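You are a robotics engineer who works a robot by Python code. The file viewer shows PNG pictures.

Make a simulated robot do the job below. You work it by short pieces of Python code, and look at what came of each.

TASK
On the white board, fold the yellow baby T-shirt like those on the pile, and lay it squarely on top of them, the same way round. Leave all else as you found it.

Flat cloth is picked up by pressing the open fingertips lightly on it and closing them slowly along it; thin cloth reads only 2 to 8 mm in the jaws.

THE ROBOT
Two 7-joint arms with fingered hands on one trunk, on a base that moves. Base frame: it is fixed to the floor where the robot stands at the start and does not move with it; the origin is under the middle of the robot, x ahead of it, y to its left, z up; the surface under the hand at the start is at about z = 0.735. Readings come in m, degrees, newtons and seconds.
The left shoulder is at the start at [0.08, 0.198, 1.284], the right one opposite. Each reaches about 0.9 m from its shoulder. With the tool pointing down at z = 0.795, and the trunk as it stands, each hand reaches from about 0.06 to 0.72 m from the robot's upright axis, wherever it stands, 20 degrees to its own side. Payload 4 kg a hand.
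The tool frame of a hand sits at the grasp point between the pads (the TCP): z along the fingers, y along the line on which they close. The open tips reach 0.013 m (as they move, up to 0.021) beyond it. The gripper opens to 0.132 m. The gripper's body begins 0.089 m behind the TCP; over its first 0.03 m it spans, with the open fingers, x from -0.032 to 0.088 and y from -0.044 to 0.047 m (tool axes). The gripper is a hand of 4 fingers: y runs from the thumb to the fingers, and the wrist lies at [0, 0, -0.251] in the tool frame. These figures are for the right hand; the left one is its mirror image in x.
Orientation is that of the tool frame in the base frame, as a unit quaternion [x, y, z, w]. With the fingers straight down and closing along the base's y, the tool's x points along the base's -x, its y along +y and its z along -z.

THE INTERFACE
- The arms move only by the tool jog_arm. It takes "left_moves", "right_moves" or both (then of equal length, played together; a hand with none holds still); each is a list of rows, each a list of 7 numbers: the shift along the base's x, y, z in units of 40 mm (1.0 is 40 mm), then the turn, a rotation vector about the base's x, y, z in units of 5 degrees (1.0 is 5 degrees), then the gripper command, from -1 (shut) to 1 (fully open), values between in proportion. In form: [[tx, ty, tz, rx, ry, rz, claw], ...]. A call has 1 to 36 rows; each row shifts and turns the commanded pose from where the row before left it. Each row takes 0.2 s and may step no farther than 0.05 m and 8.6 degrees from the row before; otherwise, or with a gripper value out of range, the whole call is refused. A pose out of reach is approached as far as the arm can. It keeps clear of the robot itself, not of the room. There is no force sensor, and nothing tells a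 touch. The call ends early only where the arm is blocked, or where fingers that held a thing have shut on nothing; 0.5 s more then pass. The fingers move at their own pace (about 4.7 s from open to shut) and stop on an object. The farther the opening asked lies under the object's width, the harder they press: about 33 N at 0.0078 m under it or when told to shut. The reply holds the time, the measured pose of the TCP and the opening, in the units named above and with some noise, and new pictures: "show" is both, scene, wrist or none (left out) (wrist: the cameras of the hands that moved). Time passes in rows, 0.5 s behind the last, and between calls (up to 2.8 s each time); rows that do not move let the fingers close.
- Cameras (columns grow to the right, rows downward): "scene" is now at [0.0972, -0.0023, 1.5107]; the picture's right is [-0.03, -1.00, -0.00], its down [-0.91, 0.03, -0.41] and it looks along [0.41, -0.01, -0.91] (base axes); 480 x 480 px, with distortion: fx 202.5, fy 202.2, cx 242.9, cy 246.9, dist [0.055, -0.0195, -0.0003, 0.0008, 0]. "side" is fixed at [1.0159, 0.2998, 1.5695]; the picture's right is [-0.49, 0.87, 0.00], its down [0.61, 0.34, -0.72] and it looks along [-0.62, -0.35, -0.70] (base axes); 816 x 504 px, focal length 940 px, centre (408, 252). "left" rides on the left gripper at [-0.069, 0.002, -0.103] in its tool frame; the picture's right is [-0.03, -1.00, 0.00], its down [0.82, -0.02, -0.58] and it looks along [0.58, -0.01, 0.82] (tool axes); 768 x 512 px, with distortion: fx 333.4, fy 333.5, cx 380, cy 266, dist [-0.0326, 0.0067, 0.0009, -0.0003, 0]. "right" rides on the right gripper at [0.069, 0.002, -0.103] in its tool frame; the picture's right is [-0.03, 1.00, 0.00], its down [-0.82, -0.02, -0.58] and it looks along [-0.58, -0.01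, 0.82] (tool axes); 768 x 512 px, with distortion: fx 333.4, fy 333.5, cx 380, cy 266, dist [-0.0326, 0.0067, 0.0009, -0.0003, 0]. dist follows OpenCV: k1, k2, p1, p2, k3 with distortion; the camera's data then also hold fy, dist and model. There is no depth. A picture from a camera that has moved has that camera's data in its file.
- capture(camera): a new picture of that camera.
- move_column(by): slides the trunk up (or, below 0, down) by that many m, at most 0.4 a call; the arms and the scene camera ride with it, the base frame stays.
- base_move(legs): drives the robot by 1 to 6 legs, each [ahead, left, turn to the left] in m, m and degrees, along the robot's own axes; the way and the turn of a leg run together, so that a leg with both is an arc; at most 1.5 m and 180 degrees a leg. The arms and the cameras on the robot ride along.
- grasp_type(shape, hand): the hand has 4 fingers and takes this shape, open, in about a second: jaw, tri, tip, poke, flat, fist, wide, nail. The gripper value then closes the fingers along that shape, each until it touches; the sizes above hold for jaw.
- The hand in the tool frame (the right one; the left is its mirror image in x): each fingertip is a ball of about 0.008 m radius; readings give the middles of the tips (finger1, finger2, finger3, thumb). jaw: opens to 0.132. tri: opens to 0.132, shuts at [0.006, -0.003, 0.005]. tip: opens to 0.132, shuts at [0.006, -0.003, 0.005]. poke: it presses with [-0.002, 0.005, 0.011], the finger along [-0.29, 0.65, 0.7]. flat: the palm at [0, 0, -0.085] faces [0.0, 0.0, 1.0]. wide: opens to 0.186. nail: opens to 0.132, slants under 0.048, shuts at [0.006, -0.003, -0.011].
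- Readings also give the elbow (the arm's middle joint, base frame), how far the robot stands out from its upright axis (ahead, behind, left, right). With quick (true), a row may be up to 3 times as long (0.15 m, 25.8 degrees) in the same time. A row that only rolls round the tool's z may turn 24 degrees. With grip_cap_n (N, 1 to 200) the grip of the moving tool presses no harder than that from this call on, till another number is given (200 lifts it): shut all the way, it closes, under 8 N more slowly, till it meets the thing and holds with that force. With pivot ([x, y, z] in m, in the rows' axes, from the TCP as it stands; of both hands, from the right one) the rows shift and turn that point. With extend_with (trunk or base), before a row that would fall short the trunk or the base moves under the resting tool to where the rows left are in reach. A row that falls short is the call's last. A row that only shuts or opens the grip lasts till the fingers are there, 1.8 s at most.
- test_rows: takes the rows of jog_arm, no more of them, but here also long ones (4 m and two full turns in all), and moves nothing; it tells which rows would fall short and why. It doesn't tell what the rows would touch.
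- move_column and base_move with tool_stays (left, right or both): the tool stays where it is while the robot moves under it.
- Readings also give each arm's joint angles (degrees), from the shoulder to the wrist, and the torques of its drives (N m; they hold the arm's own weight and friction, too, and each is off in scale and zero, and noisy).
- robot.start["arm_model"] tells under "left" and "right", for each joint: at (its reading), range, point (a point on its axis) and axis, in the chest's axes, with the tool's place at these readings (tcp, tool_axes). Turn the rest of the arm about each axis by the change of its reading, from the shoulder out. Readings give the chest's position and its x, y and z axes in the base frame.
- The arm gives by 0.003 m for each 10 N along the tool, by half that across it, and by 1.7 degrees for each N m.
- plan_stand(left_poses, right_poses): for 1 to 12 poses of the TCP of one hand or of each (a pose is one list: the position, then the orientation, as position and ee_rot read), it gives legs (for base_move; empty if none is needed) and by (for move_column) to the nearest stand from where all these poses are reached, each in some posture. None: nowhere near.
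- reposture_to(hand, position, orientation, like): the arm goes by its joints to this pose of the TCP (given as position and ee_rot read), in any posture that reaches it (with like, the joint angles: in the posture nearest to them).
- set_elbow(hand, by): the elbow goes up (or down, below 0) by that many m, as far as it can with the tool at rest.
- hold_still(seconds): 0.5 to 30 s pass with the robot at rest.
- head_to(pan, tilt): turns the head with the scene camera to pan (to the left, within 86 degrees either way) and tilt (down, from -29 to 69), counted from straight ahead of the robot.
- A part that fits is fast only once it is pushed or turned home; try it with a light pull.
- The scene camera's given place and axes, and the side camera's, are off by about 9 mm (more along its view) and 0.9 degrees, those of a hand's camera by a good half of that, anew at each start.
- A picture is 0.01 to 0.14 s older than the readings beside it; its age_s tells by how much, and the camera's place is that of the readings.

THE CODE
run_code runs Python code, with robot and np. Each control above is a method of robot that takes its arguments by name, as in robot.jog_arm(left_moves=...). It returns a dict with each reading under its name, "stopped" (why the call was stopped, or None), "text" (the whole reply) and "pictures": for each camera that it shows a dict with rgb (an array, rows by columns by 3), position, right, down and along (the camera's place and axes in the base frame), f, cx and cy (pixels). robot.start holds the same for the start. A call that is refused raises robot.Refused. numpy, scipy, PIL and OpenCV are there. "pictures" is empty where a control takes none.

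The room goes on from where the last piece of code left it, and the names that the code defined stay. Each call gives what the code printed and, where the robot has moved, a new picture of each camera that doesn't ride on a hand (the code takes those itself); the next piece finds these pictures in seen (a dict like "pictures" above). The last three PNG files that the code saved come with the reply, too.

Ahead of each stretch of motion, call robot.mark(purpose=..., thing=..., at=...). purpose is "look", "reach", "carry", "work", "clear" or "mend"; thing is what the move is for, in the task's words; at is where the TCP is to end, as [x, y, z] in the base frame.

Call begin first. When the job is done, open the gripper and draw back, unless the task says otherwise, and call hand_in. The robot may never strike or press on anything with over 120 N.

Request:
begin()

```text
The code runs in /workdir/runs/start0.
clock: 0.0
left_position: [0.4217, 0.1811, 0.913]
left_ee_rot: [-0.001, 1.0, 0.0, 0.0]
left_gripper_width: 0.1319
left_shape: jaw
left_fingertips: [[-0.0173, 0.0737, 0.0051], [0.0185, 0.0745, 0.0054], [0.0182, -0.0741, 0.0064], [-0.0185, -0.0737, 0.0056]]
left_joint angles: [-2.7, -38.5, 88.5, 64.2, 116.9, 151.6, -150.3]
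left_joint torques: [-0.35, 4.97, 10.77, 4.58, 0.03, -0.03, 0.07]
left_elbow: [0.127, 0.195, 1.073]
right_position: [0.459, -0.263, 0.8876]
right_ee_rot: [0.002, 1.0, 0.0, -0.002]
right_gripper_width: 0.1319
right_shape: jaw
right_fingertips: [[0.0186, 0.0739, 0.0053], [-0.0176, 0.074, 0.0039], [-0.0185, -0.0737, 0.0054], [0.0179, -0.0739, 0.0048]]
right_joint angles: [9.8, -27.6, 85.1, 51.2, 126.1, 139.9, 26.5]
right_joint torques: [-0.64, 8.81, 14.41, 7.08, -0.12, 0.11, 0.05]
right_elbow: [0.162, -0.212, 1.076]
trunk travel left (down, up): [-0.694, 0.146]
robot x, y, heading: [0.0003, 0.0002, -0.1]
stands out: [0.52, 0.28, 0.28, 0.35]
chest position: [0.0019, -0.0001, 1.2843]
chest axes: [[1.0, 0.0, -0.0015], [0.0, 1.0, 0.0002], [0.0015, -0.0002, 1.0]]
head pan, tilt: [-1.8, 65.8]
at 0 s; pictures: scene, side
```

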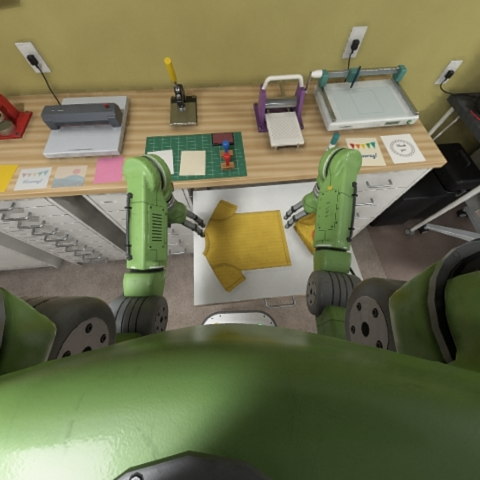

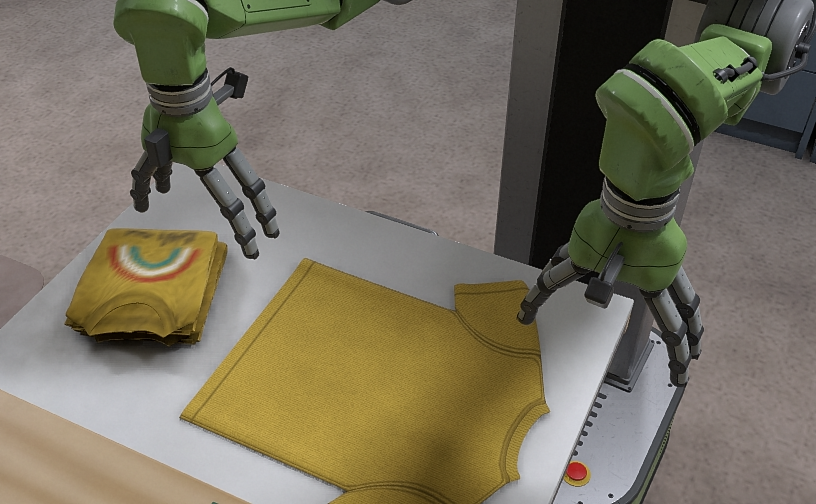

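```python
from PIL import Image
import cv2, json
print(robot.start.keys())
P={}
for c in ['scene','side','left','right']:
    r=robot.capture(camera=c)
    p=r['pictures'][c]; P[c]=p
    print(c,{k:v for k,v in p.items() if k!='rgb'})
Image.fromarray(P['left']['rgb']).save('l.png')
Image.fromarray(P['right']['rgb']).save('r.png')
Image.fromarray(P['scene']['rgb'][150:330,170:390]).resize((1100,900),Image.LANCZOS).save('s.png')
print(robot.start['arm_model'])
```

```text
dict_keys(['stopped', 'text', 'clock', 'left_position', 'left_ee_rot', 'left_gripper_width', 'left_shape', 'left_fingertips', 'left_joint angles', 'left_joint torques', 'left_elbow', 'right_position', 'right_ee_rot', 'right_gripper_width', 'right_shape', 'right_fingertips', 'right_joint angles', 'right_joint torques', 'right_elbow', 'trunk travel left (down, up)', 'robot x, y, heading', 'stands out', 'chest position', 'chest axes', 'head pan, tilt', 'pictures', 'arm_model'])
scene {'position': array([ 0.0972, -0.0023,  1.5107]), 'right': array([-3.130e-02, -9.995e-01, -1.000e-04]), 'down': array([-0.912 ,  0.0286, -0.4092]), 'along': array([ 0.409 , -0.0127, -0.9125]), 'f': 202.5, 'cx': 242.9, 'cy': 246.9, 'fy': 202.2, 'dist': array([ 0.055 , -0.0195, -0.0003,  0.0008,  0.    ]), 'model': 'radial', 'age_s': 0.044}
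side {'position': array([1.0159, 0.2998, 1.5695]), 'right': array([-0.4894,  0.872 ,  0.    ]), 'down': array([ 0.609 ,  0.3418, -0.7157]), 'along': array([-0.6241, -0.3503, -0.6984]), 'f': 940.5, 'cx': 408.0, 'cy': 252.0, 'age_s': 0.032}
left {'position': array([0.4914, 0.1841, 1.0169]), 'right': array([ 2.660e-02, -9.996e-01,  6.000e-04]), 'down': array([-0.8157, -0.0213,  0.578 ]), 'along': array([-0.5778, -0.0158, -0.816 ]), 'f': 333.4, 'cx': 380.0, 'cy': 266.0, 'fy': 333.5, 'dist': array([-0.0326,  0.0067,  0.0009, -0.0003,  0.    ]), 'model': 'radial', 'age_s': 0.026}
right {'position': array([ 0.3903, -0.2602,  0.9913]), 'right': array([2.990e-02, 9.996e-01, 4.000e-04]), 'down': array([ 0.8183, -0.0247,  0.5742]), 'along': array([ 0.574 , -0.0168, -0.8187]), 'f': 333.4, 'cx': 380.0, 'cy': 266.0, 'fy': 333.5, 'dist': array([-0.0326,  0.0067,  0.0009, -0.0003,  0.    ]), 'model': 'radial', 'age_s': 0.051}
{'left': {'at': [-2.72, -38.48, 88.49, 64.24, 116.9, 151.56, -150.28], 'range': [[-107.0, 107.0], [-66.0, 124.0], [-26.0, 95.0], [2.0, 147.0], [-164.0, 164.0], [-164.0, 164.0], [-172.0, 172.0]], 'point': [[0.0779, 0.1978, 0.1003], [0.0781, 0.1978, 0.0002], [-0.0261, 0.2027, -0.1314], [0.1256, 0.1955, -0.2115], [0.2293, 0.1905, -0.2041], [0.4182, 0.1816, -0.1186], [0.4184, 0.1815, -0.1886]], 'axis': [[-0.0015, 0.0002, 1.0], [-0.0475, -0.9989, 0.0001], [-0.0475, -0.9989, 0.0001], [-0.0475, -0.9989, 0.0001], [-0.9101, 0.0433, -0.412], [-0.7544, 0.4282, 0.4975], [-0.0031, 0.0007, 1.0]], 'slides': [False, False, False, False, False, False, False], 'tcp': [0.4189, 0.1814, -0.37], 'tool_axes': [[-1.0, -0.0019, -0.0031], [-0.0019, 1.0, -0.0007], [0.0031, -0.0007, -1.0]]}, 'right': {'at': [9.83, -27.58, 85.1, 51.25, 126.12, 139.93, 26.5], 'range': [[-107.0, 107.0], [-66.0,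 124.0], [-26.0, 95.0], [2.0, 147.0], [-164.0, 164.0], [-164.0, 164.0], [-172.0, 172.0]], 'point': [[0.0779, -0.1973, 0.1003], [0.0781, -0.1973, 0.0003], [0.0017, -0.1841, -0.1487], [0.1604, -0.2116, -0.2082], [0.2629, -0.2293, -0.2108], [0.4564, -0.2629, -0.1437], [0.4564, -0.2628, -0.2137]], 'axis': [[0.0015, -0.0002, -1.0], [-0.1708, -0.9853, -0.0001], [-0.1708, -0.9853, -0.0001], [-0.1708, -0.9853, -0.0001], [0.9324, -0.1616, 0.3231], [0.7763, 0.3835, -0.5003], [-0.0004, 0.0005, -1.0]], 'slides': [False, False, False, False, False, False, False], 'tcp': [0.4563, -0.2627, -0.3951], 'tool_axes': [[-1.0, 0.004, 0.0004], [0.004, 1.0, 0.0005], [-0.0004, 0.0005, -1.0]]}}
at 0 s; pictures: l.png, r.png, s.png
```

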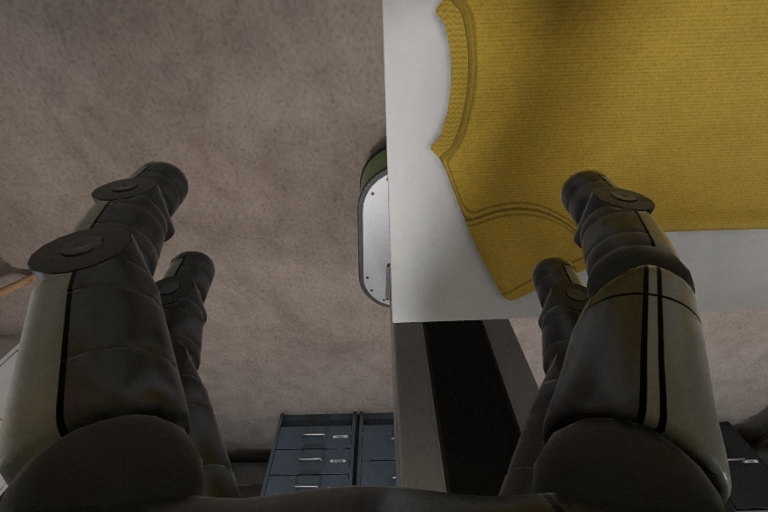

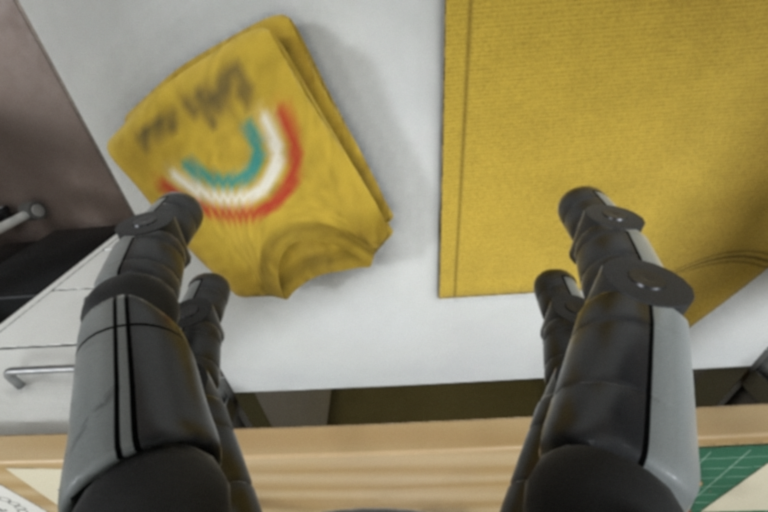

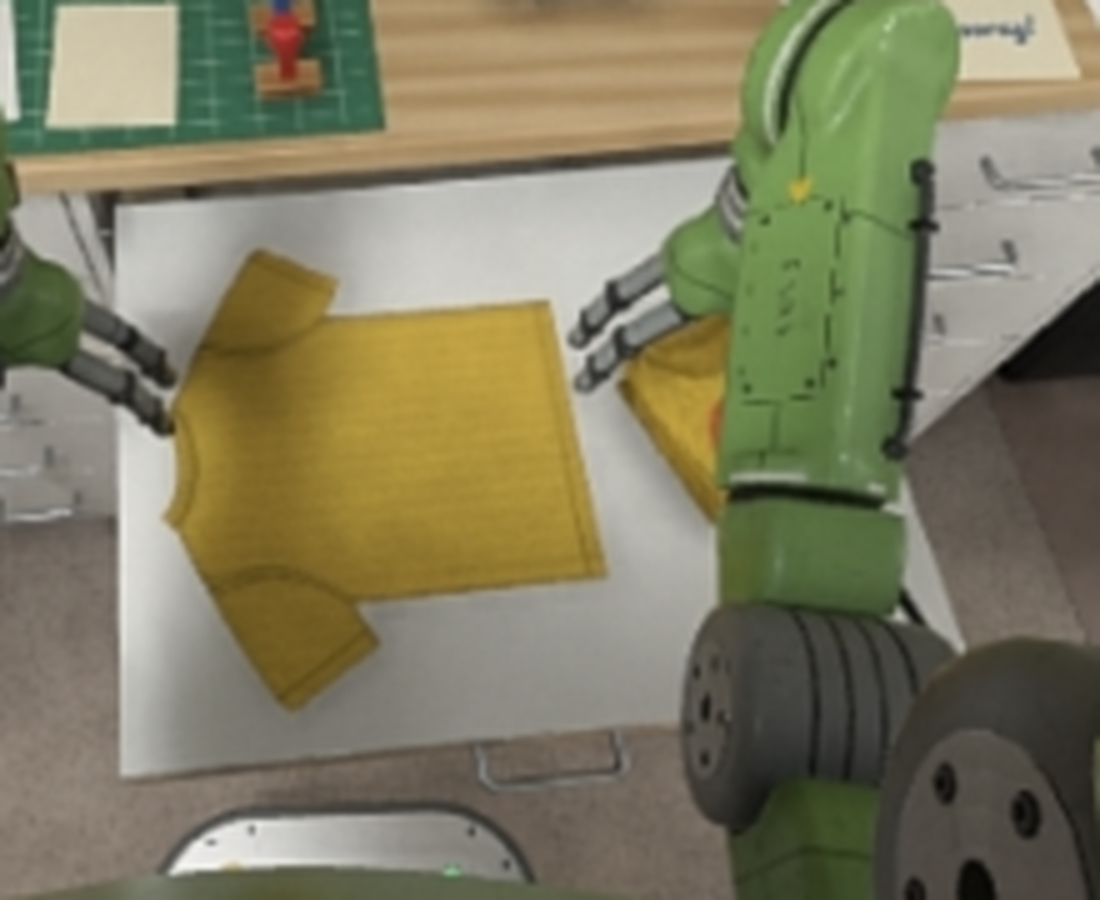

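```python
def proj(p,X):
    X=np.asarray(X,float); d=X-p['position']
    x=d@p['right']; y=d@p['down']; z=d@p['along']
    x=x/z; y=y/z
    if 'dist' in p:
        k1,k2,p1,p2,k3=p['dist']; r2=x*x+y*y
        f=1+k1*r2+k2*r2**2+k3*r2**3
        x,y=x*f+2*p1*x*y+p2*(r2+2*x*x), y*f+p1*(r2+2*y*y)+2*p2*x*y
    return np.stack([p['cx']+p['f']*x,p['cy']+p.get('fy',p['f'])*y],-1)
def ray(p,uv):
    K=np.array([[p['f'],0,p['cx']],[0,p.get('fy',p['f']),p['cy']],[0,0,1]])
    n=cv2.undistortPoints(np.array([[uv]],float),K,np.array(p.get('dist',np.zeros(5)),float))[0,0]
    d=n[0]*p['right']+n[1]*p['down']+p['along']; return d/np.linalg.norm(d)
def hit(p,uv,z=0.735):
    d=ray(p,uv); return p['position']+d*(z-p['position'][2])/d[2]
def tri(obs):
    A=np.zeros((3,3));b=np.zeros(3)
    for p,uv in obs:
        d=ray(p,uv);M=np.eye(3)-np.outer(d,d);A+=M;b+=M@p['position']
    X=np.linalg.solve(A,b)
    return X,[np.round(proj(p,X)-uv,1) for p,uv in obs]
def ortho(p,z=0.735,xr=(0.15,0.72),yr=(-0.5,0.25),s=1500,grid=True):
    xs=xr[1]-np.arange(int((xr[1]-xr[0])*s))/s; ys=yr[1]-np.arange(int((yr[1]-yr[0])*s))/s
    X,Y=np.meshgrid(xs,ys,indexing='ij')
    W=np.stack([X,Y,np.full_like(X,z)],-1)
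    uv=proj(p,W).astype(np.float32)
    im=cv2.remap(p['rgb'],uv[...,0],uv[...,1],cv2.INTER_CUBIC)
    d=W-p['position']; zz=d@p['along']
    im[(zz<0.02)|(np.hypot(d@p['right'],d@p['down'])>2*zz)]=0
    im=np.ascontiguousarray(im)
    if grid:
        ov=im.copy()
        for x in np.arange(np.ceil(xr[0]*20)/20,xr[1],0.05):
            r=int(round((xr[1]-x)*s)); cv2.line(ov,(0,r),(im.shape[1],r),(0,0,255),1); cv2.putText(im,'%.2f'%x,(2,r-2),0,0.45,(255,0,0),1);cv2.putText(ov,'%.2f'%x,(2,r-2),0,0.45,(255,0,0),1)
        for y in np.arange(np.ceil(yr[0]*20)/20,yr[1],0.05):
            c=int(round((yr[1]-y)*s)); cv2.line(ov,(c,0),(c,im.shape[0]),(0,0,255),1); cv2.putText(im,'%.2f'%y,(c+2,12),0,0.45,(255,0,0),1);cv2.putText(ov,'%.2f'%y,(c+2,12),0,0.45,(255,0,0),1)
        im=cv2.addWeighted(im,0.7,ov,0.3,0)
    return im
def save(im,n): Image.fromarray(im).save(n)
def crop(p,x0,y0,x1,y1,k,n): Image.fromarray(p['rgb'][y0:y1,x0:x1]).resize(((x1-x0)*k,(y1-y0)*k),Image.BICUBIC).save(n)
save(ortho(P['side']),'a.png'); save(ortho(P['scene']),'b.png')
crop(P['side'],40,200,260,370,5,'c.png')
```

```text
at 0 s; pictures: a.png, b.png, c.png
```

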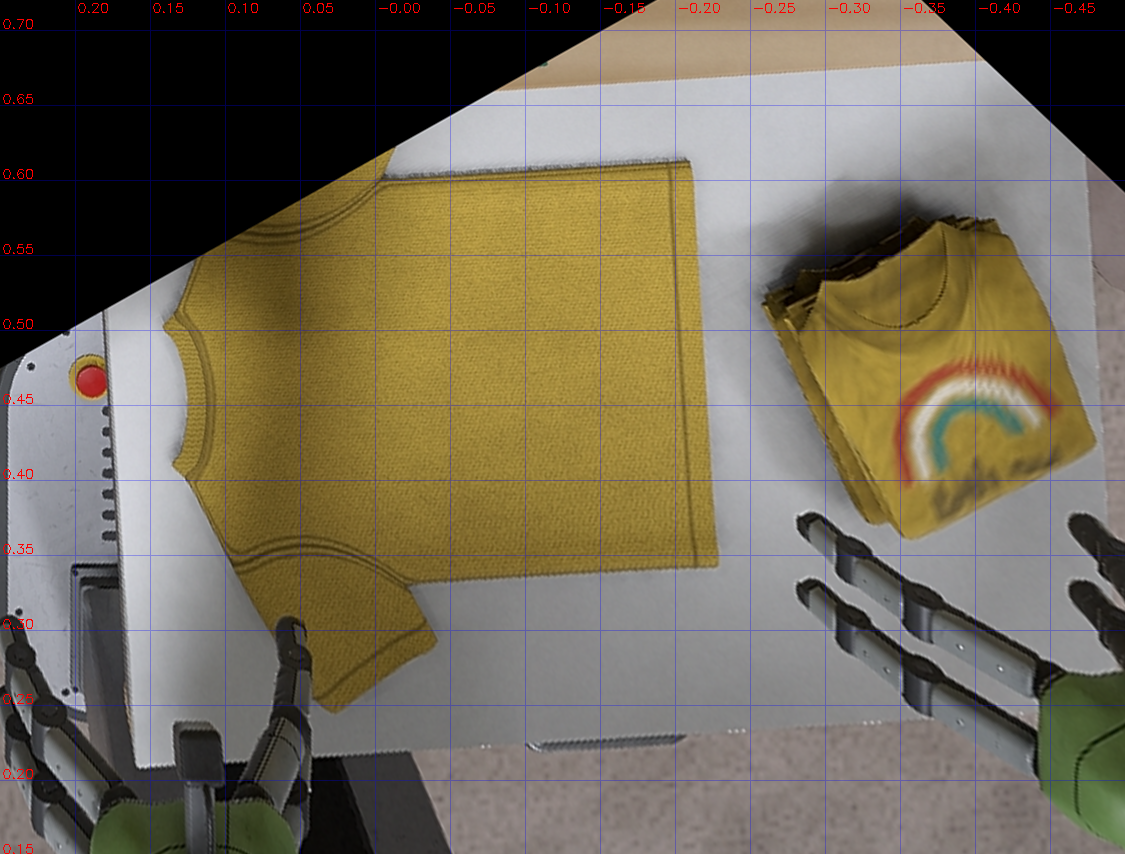

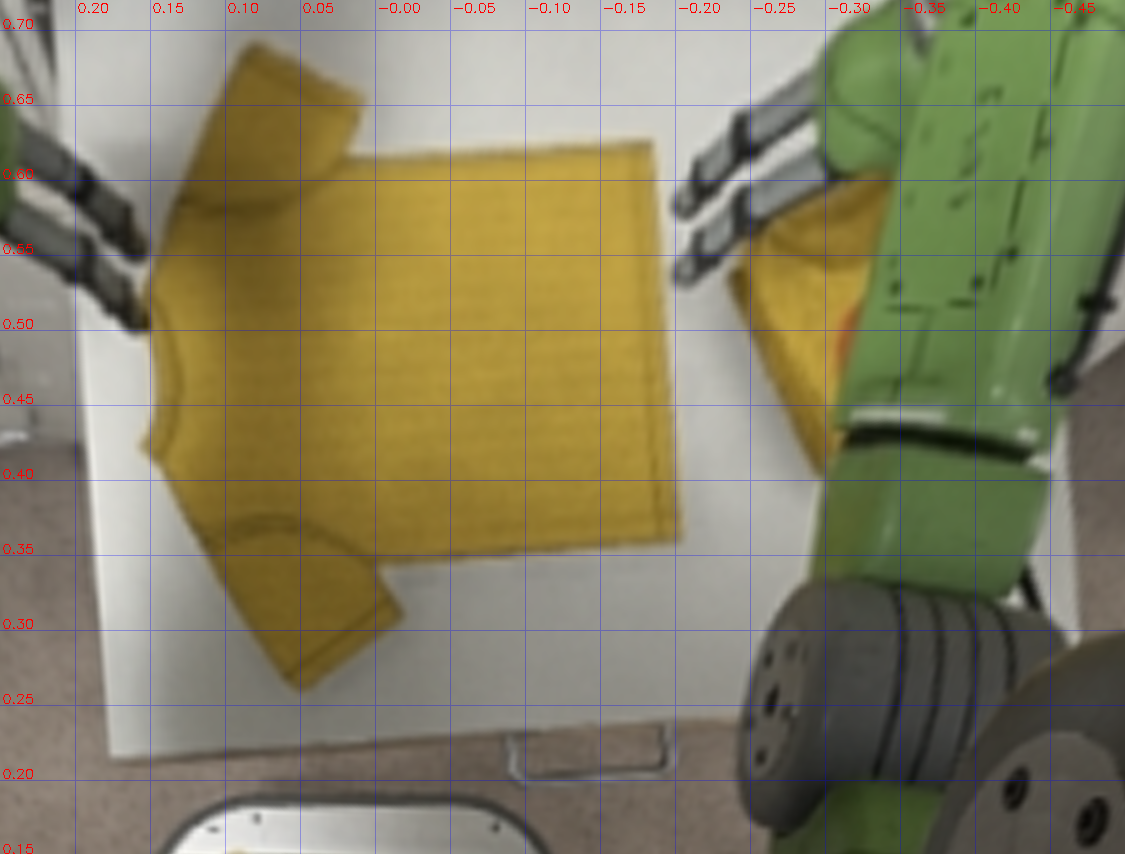

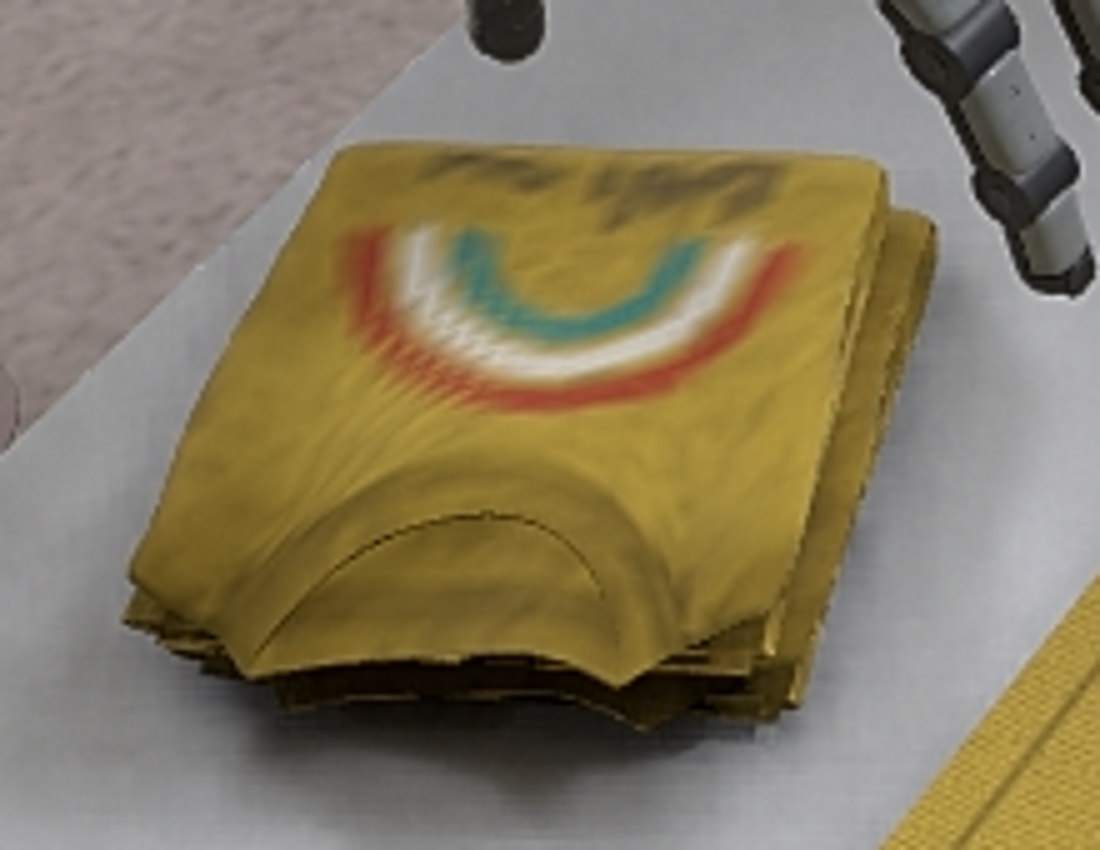

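```python
save(ortho(P['right']),'a.png'); save(ortho(P['left']),'b.png')
crop(P['right'],90,0,420,320,3,'c.png')
```

```text
at 0 s; pictures: a.png, b.png, c.png
```

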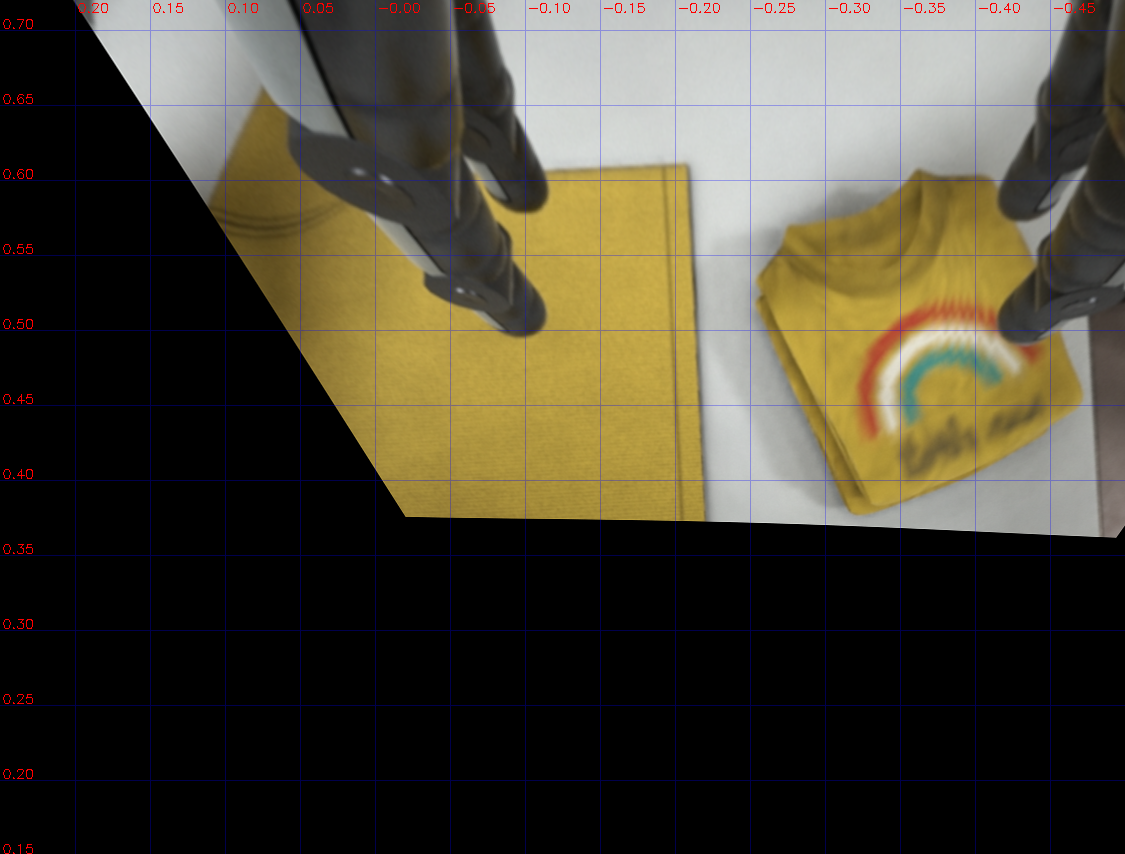

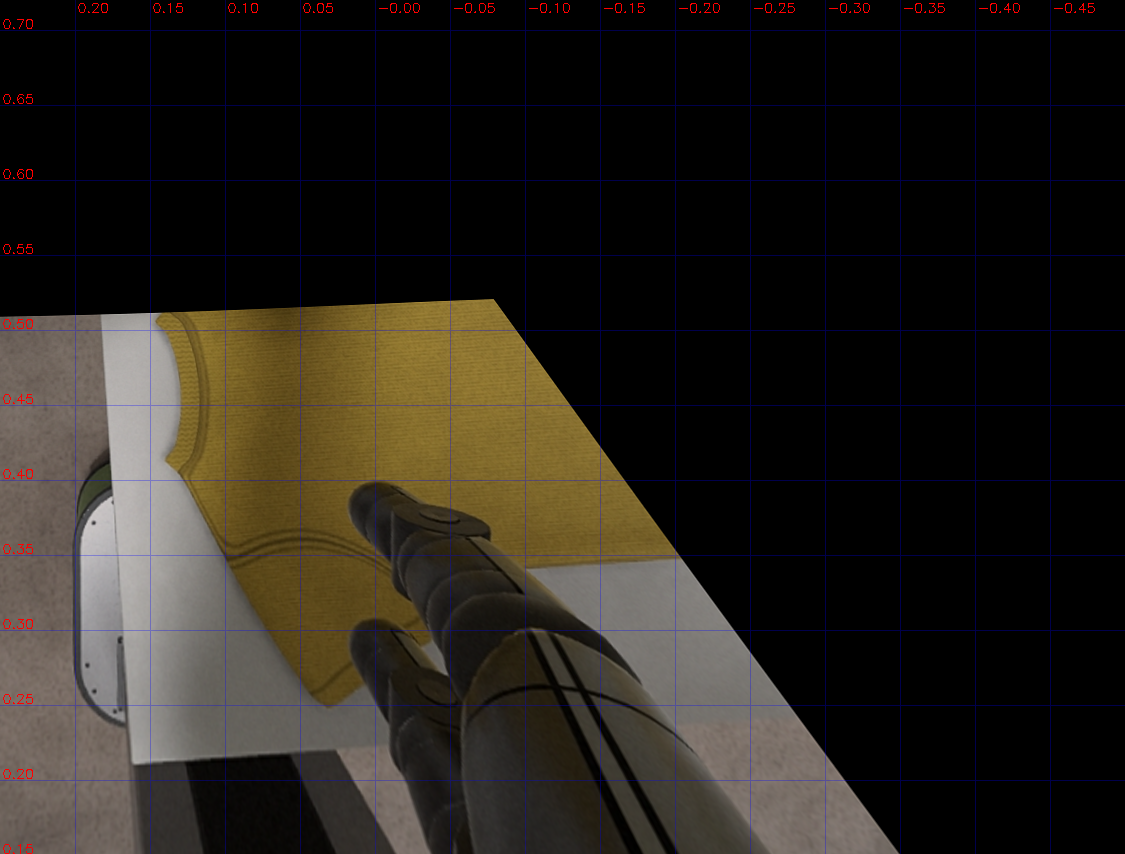

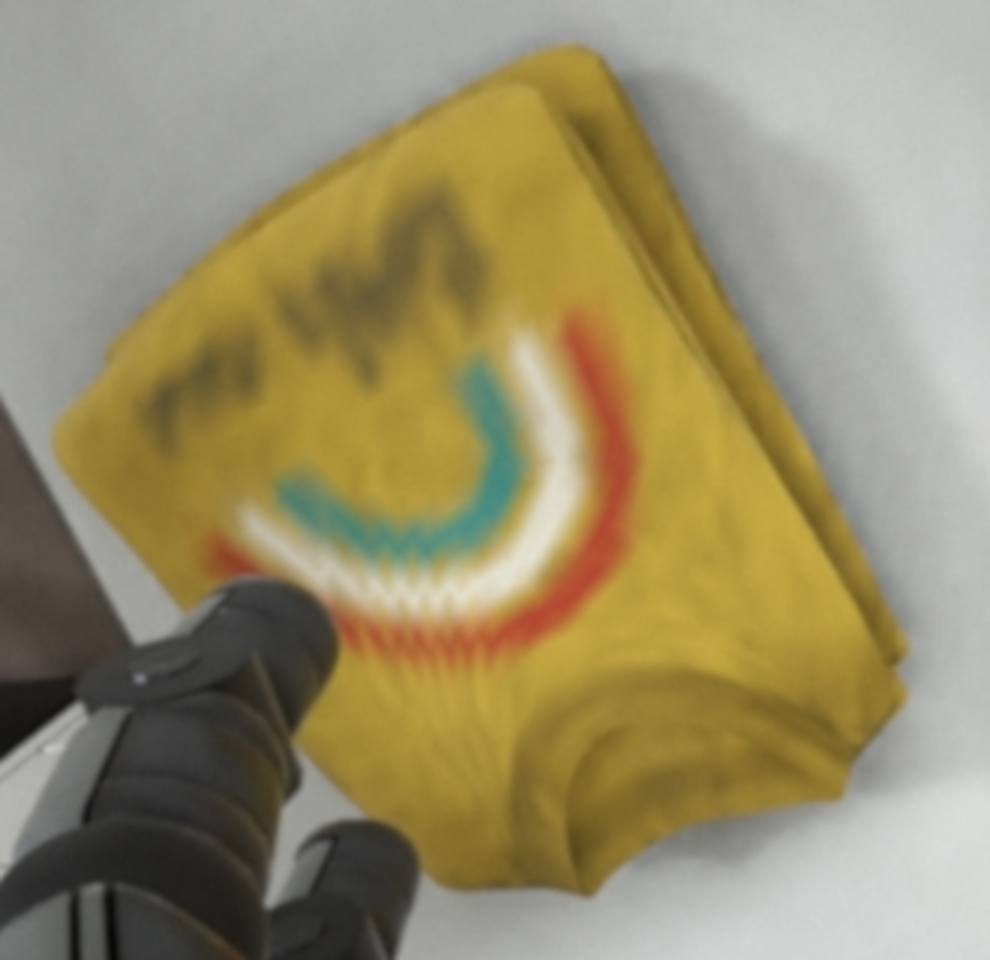

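```python
np.set_printoptions(precision=4,suppress=True)
S=lambda u,v:(40+u/5-0.4,200+v/5-0.4); Rr=lambda u,v:(90+u/3-.33,v/3-.33)
pp={'foldR':(S(340,148),Rr(55,432)),'foldL':(S(882,162),Rr(530,85)),'colL':(S(620,688),Rr(843,797)),'colR':(S(248,680),Rr(593,896)),'shR':(S(130,577),Rr(440,887)),'shL':(S(775,612),Rr(905,700)),
'tealL':(S(690,240),Rr(472,360)),'tealR':(S(470,232),Rr(285,488)),'lowfoldL':(S(935,220),Rr(592,48))}
pile={}
for k,(a,b) in pp.items():
    X,e=tri([(P['side'],a),(P['right'],b)]); pile[k]=X; print(k,X,e)
print('hem far',tri([(P['side'],(180,418)),(P['right'],(439,297))]))
print('collar near',tri([(P['side'],(549.5,411)),(P['left'],(431,149))]))
print('collar far',tri([(P['side'],(519,480)),(P['left'],(436,11))]))
print('sleeve tip',tri([(P['side'],(526,281)),(P['left'],(509,300))]))
print('board corner',tri([(P['side'],(633,299)),(P['left'],(393,322))]))
save(ortho(P['side'],z=0.765,xr=(0.35,0.65),yr=(-0.5,-0.2),s=3000),'a.png'); save(ortho(P['right'],z=0.765,xr=(0.35,0.65),yr=(-0.5,-0.2),s=3000),'b.png')
```

```text
foldR [ 0.4447 -0.4514  0.7616] [array([2.1, 1.8]), array([-5.5,  1.6])]
foldL [ 0.3859 -0.3246  0.7696] [array([2.2, 0.3]), array([-3.7,  3.4])]
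colL [ 0.5496 -0.2741  0.7645] [array([1.6, 0.4]), array([-1.7,  1.2])]
colR [ 0.5868 -0.352   0.7602] [array([1.3, 0.7]), array([-1.5,  0.9])]
shR [ 0.5786 -0.3953  0.7636] [array([0.7, 0.5]), array([-1. ,  0.6])]
shL [ 0.5169 -0.2562  0.7683] [array([1.1, 0.2]), array([-1.3,  0.9])]
tealL [ 0.4325 -0.3472  0.7702] [array([2.3, 0.8]), array([-3.9,  2.5])]
tealR [ 0.4572 -0.3964  0.77  ] [array([1.8, 1.1]), array([-3.6,  1.6])]
lowfoldL [ 0.3798 -0.3167  0.7485] [array([2. , 0.1]), array([-3. ,  3.1])]
hem far (array([ 0.612 , -0.2076,  0.7333]), [array([0.9, 0.1]), array([-0.8,  0.5])])
collar near (array([0.4139, 0.1383, 0.7401]), [array([1.5, 0.7]), array([ 2.2, -0. ])])
collar far (array([0.5056, 0.1445, 0.7366]), [array([1.6, 0.8]), array([ 2.7, -0.2])])
sleeve tip (array([0.2554, 0.037 , 0.7451]), [array([-0.3,  1.5]), array([0.4, 1.6])])
board corner (array([0.2341, 0.1629, 0.7599]), [array([-0.3,  1.3]), array([0.2, 1.4])])
at 0 s; pictures: a.png, b.png
```

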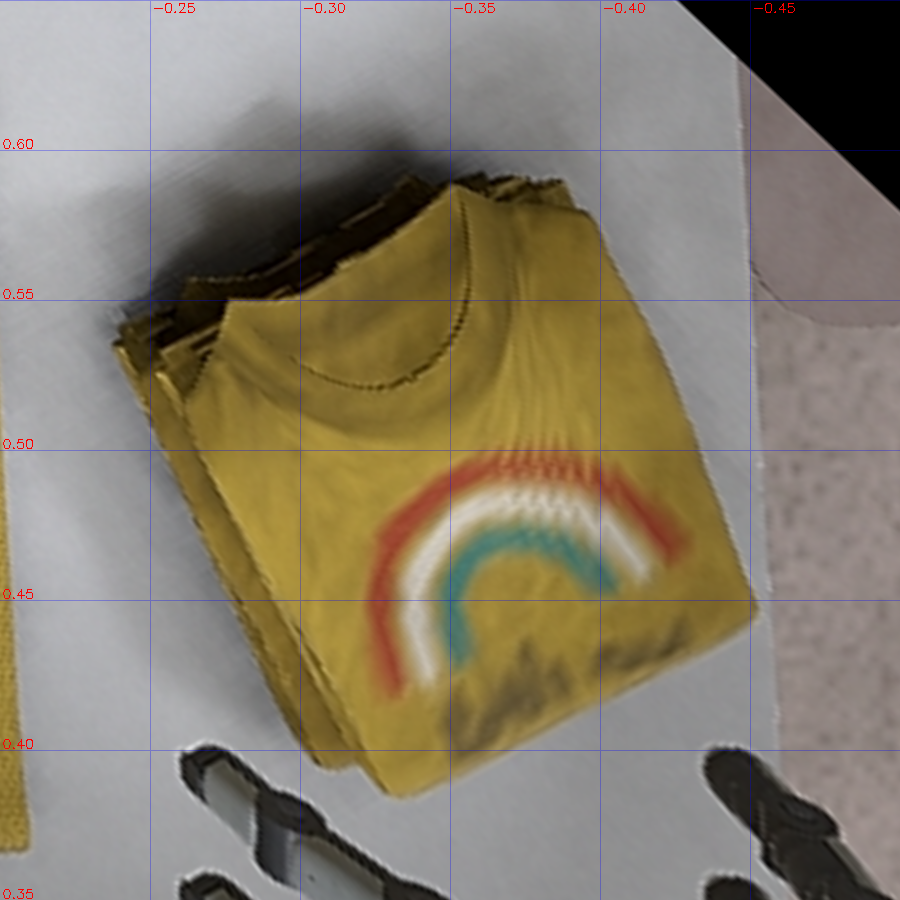

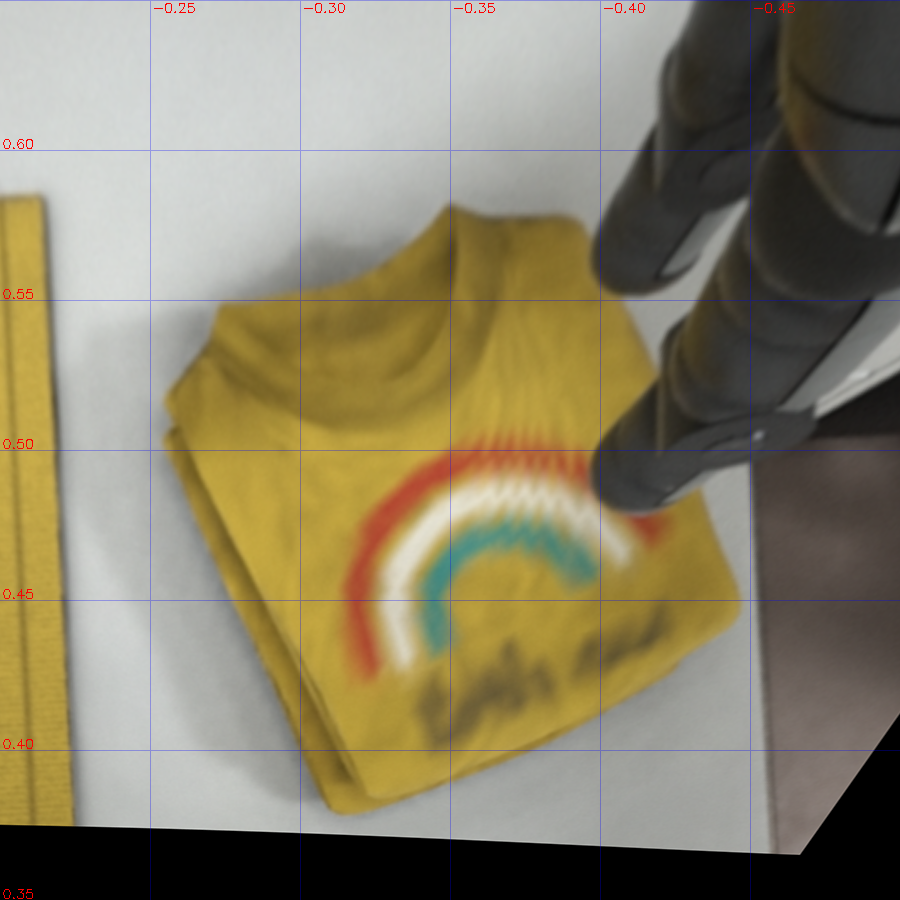

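```python
crop(P['side'],440,260,580,504,4,'a.png'); crop(P['side'],160,370,380,504,5,'b.png'); crop(P['left'],410,0,610,320,3,'c.png')
# counter edge: planes through camera & image line
def plane(p,a,b):
    n=np.cross(ray(p,a),ray(p,b)); n/=np.linalg.norm(n); return n,n@p['position']
for z in [0.76,0.78,0.8,0.82,0.85,0.88,0.9]:
    print(z,'side',hit(P['side'],(0,391),z)[:2],hit(P['side'],(248,503),z)[:2],'right top',hit(P['right'],(384,452),z)[:2],'right low',hit(P['right'],(384,424),z)[:2],'scene',hit(P['scene'],(250,178),z)[:2],hit(P['scene'],(250,182),z)[:2])
```

```text
0.76 side [ 0.692  -0.3828] [ 0.6716 -0.071 ] right top [ 0.8729 -0.2688] right low [ 0.7995 -0.2672] scene [ 0.7923 -0.0577] [ 0.7682 -0.0566]
0.78 side [ 0.7    -0.3659] [ 0.6801 -0.0619] right top [ 0.8312 -0.2681] right low [ 0.7641 -0.2666] scene [ 0.7738 -0.0562] [ 0.7504 -0.0552]
0.8 side [ 0.708 -0.349] [ 0.6886 -0.0527] right top [ 0.7894 -0.2673] right low [ 0.7287 -0.266 ] scene [ 0.7553 -0.0547] [ 0.7325 -0.0537]
0.82 side [ 0.716  -0.3322] [ 0.6971 -0.0435] right top [ 0.7477 -0.2666] right low [ 0.6933 -0.2654] scene [ 0.7368 -0.0533] [ 0.7146 -0.0523]
0.85 side [ 0.728  -0.3069] [ 0.7099 -0.0298] right top [ 0.6851 -0.2655] right low [ 0.6403 -0.2645] scene [ 0.709  -0.0511] [ 0.6878 -0.0501]
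0.88 side [ 0.74   -0.2816] [ 0.7226 -0.0161] right top [ 0.6225 -0.2644] right low [ 0.5872 -0.2636] scene [ 0.6812 -0.0488] [ 0.661  -0.0479]
0.9 side [ 0.748  -0.2647] [ 0.7311 -0.0069] right top [ 0.5808 -0.2636] right low [ 0.5518 -0.263 ] scene [ 0.6627 -0.0474] [ 0.6431 -0.0465]
at 0 s; pictures: a.png, b.png, c.png
```

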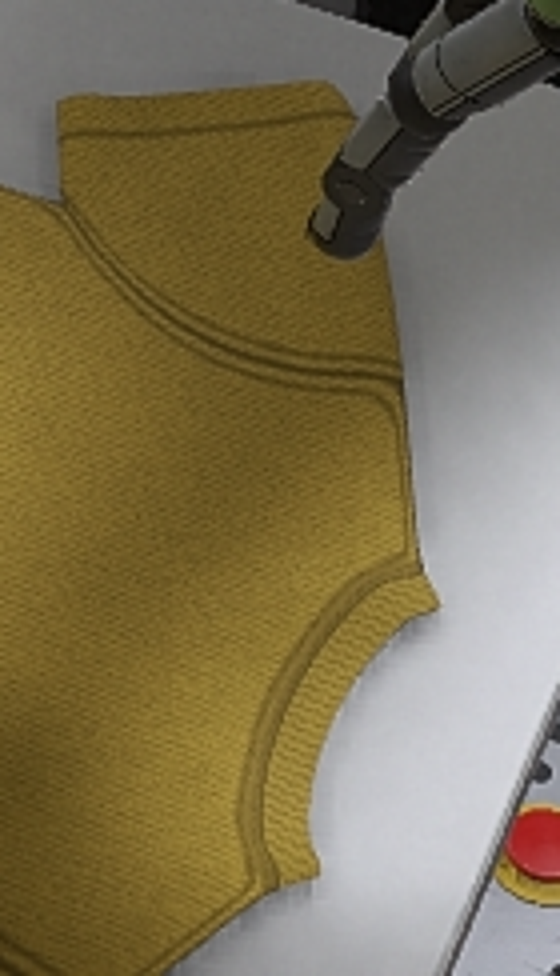

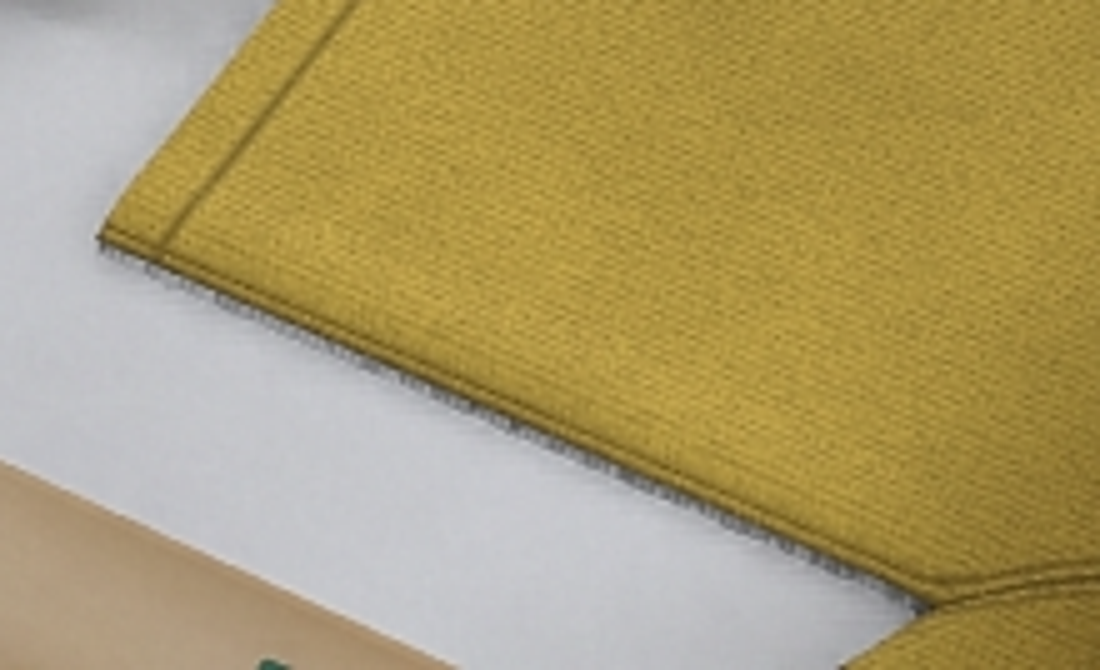

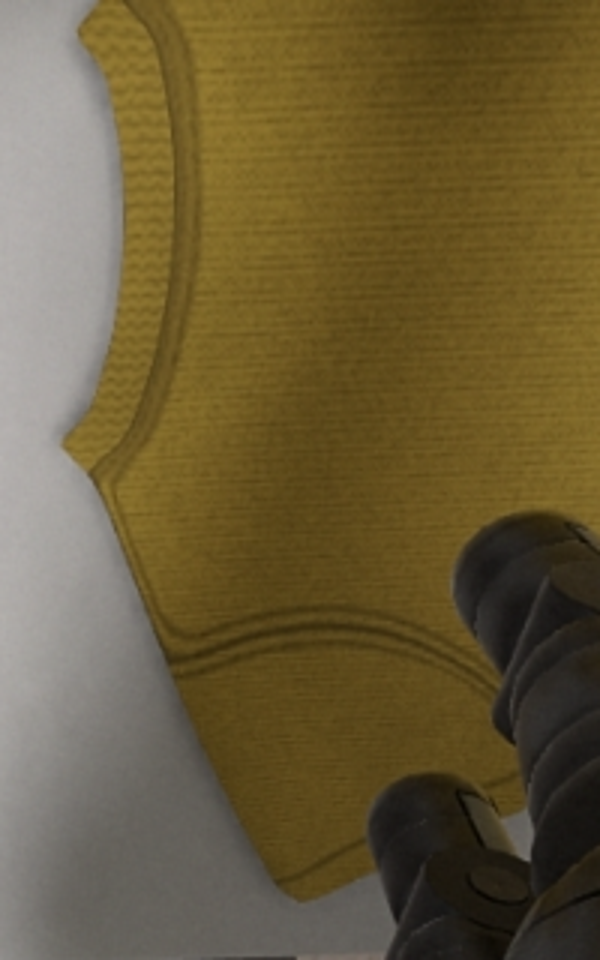

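```python
from scipy.spatial.transform import Rotation as Ro, Slerp
R0=Ro.from_quat([0,1,0,0])
def ori(yaw,lean=0,leandir=0):
    # lean: the wrist leans toward the horizontal direction leandir (deg)
    a=np.radians(leandir); ax=np.array([-np.sin(a),np.cos(a),0])
    return Ro.from_rotvec(ax*np.radians(lean))*Ro.from_euler('z',yaw,degrees=True)*R0
cmd={h:dict(p=np.array(robot.start[h+'_position'],float),R=Ro.from_quat(robot.start[h+'_ee_rot']),w=0.132) for h in ['left','right']}
def mkrows(h,poses,c=None):
    c=c or cmd[h]; p,R=c['p'],c['R']; rows=[]
    for q,Q,w in poses:
        rows.append([float(x) for x in list((np.array(q)-p)/0.04)+list(np.degrees((Q*R.inv()).as_rotvec())/5)+[np.clip(2*w/0.132-1,-1,1)]]); p,R=np.array(q),Q
    return rows
def show(r,hs=('left','right')):
    print('t',r['clock'],'stopped',r['stopped'])
    for h in hs:
        p=np.array(r[h+'_position']);R=Ro.from_quat(r[h+'_ee_rot'])
        print(h,p,'err mm',np.round((p-cmd[h]['p'])*1000,1),'rot',np.round(np.degrees((R*cmd[h]['R'].inv()).as_rotvec()),1),'w',r[h+'_gripper_width'])
        print('  tips',np.array(r[h+'_fingertips']).tolist(),'z',(p+R.apply(np.array(r[h+'_fingertips'])))[:,2])
        print('  q',r[h+'_joint angles'],'tau',r[h+'_joint torques'])
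def go(left=None,right=None,test=False,**kw):
    global last
    a={}
    if left: a['left_moves']=mkrows('left',left)
    if right: a['right_moves']=mkrows('right',right)
    if test:
        r=robot.test_rows(**a); print(r['text']); return r
    r=robot.jog_arm(**a,**kw); last=r
    for h,ps in (('left',left),('right',right)):
        if ps: cmd[h]=dict(p=np.array(ps[-1][0],float),R=ps[-1][1],w=ps[-1][2])
    show(r,[h for h,ps in (('left',left),('right',right)) if ps])
    if r['stopped']: print(r['text'])
    return r
AX=3.2; O=np.array([0.478,-0.218,0]); ev=np.array([np.cos(np.radians(AX)),np.sin(np.radians(AX)),0]); eu=np.array([-ev[1],ev[0],0]); ez=np.array([0,0,1.])
W=lambda v,u,z:O+v*ev+u*eu+z*ez
VU=lambda X:np.array([(np.array(X)[:2]-O[:2])@ev[:2],(np.array(X)[:2]-O[:2])@eu[:2]])
for lean in [30,45,60]:
    print('lean',lean)
    go(left=[(W(-0.175,0.245,0.755),ori(124.7),0.026),(W(-0.075,0.25,0.84),ori(93),0),(W(0.02,0.25,0.757),ori(61.7,lean,-28.3),0)],
       right=[(W(-0.11,0.025,0.755),ori(93.2),0.026),(W(-0.075,0.025,0.77),ori(93.2),0),(W(-0.05,0.025,0.757),ori(93.2,lean,3.2),0)],test=True)
```

```text
lean 30
every row is in reach
left fingertips at the last pose, as now bent (base frame): [[0.433, 0.08, 0.79], [0.416, 0.049, 0.79], [0.529, -0.012, 0.716], [0.546, 0.019, 0.716]]
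right fingertips at the last pose, as now bent (base frame): [[0.36, -0.217, 0.79], [0.358, -0.181, 0.79], [0.486, -0.174, 0.716], [0.488, -0.21, 0.716]]
lean 45
left hand would fall short: row 3 (row 3: the arm is stretched; short by 0.025 m and 11.0 degrees; the last pose is in reach with the trunk moved by -0.15 m; with extend_with the robot looks for a place from which the rows are in reach)
left fingertips at the last pose, as now bent (base frame): [[0.443, 0.075, 0.806], [0.425, 0.043, 0.806], [0.518, -0.006, 0.702], [0.535, 0.026, 0.702]]
right fingertips at the last pose, as now bent (base frame): [[0.371, -0.217, 0.806], [0.369, -0.181, 0.806], [0.473, -0.175, 0.702], [0.475, -0.211, 0.702]]
lean 60
left hand would fall short: row 3 (row 3: the arm is stretched; short by 0.042 m and 23.0 degrees; no clear posture reaches the last pose from here; it does with the base 0.212 m ahead and -0.212 to the left; with extend_with the robot looks for a place from which the rows are in reach)
right hand would fall short: row 3 (row 3: the arm is stretched; short by 0.006 m and 10.0 degrees; the last pose is in reach with the trunk moved by -0.1 m; with extend_with the robot looks for a place from which the rows are in reach)
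left fingertips at the last pose, as now bent (base frame): [[0.455, 0.068, 0.819], [0.438, 0.037, 0.819], [0.503, 0.001, 0.691], [0.521, 0.033, 0.691]]
right fingertips at the last pose, as now bent (base frame): [[0.386, -0.216, 0.819], [0.384, -0.18, 0.819], [0.457, -0.176, 0.691], [0.459, -0.212, 0.691]]
at 0 s; pictures: scene, side
```

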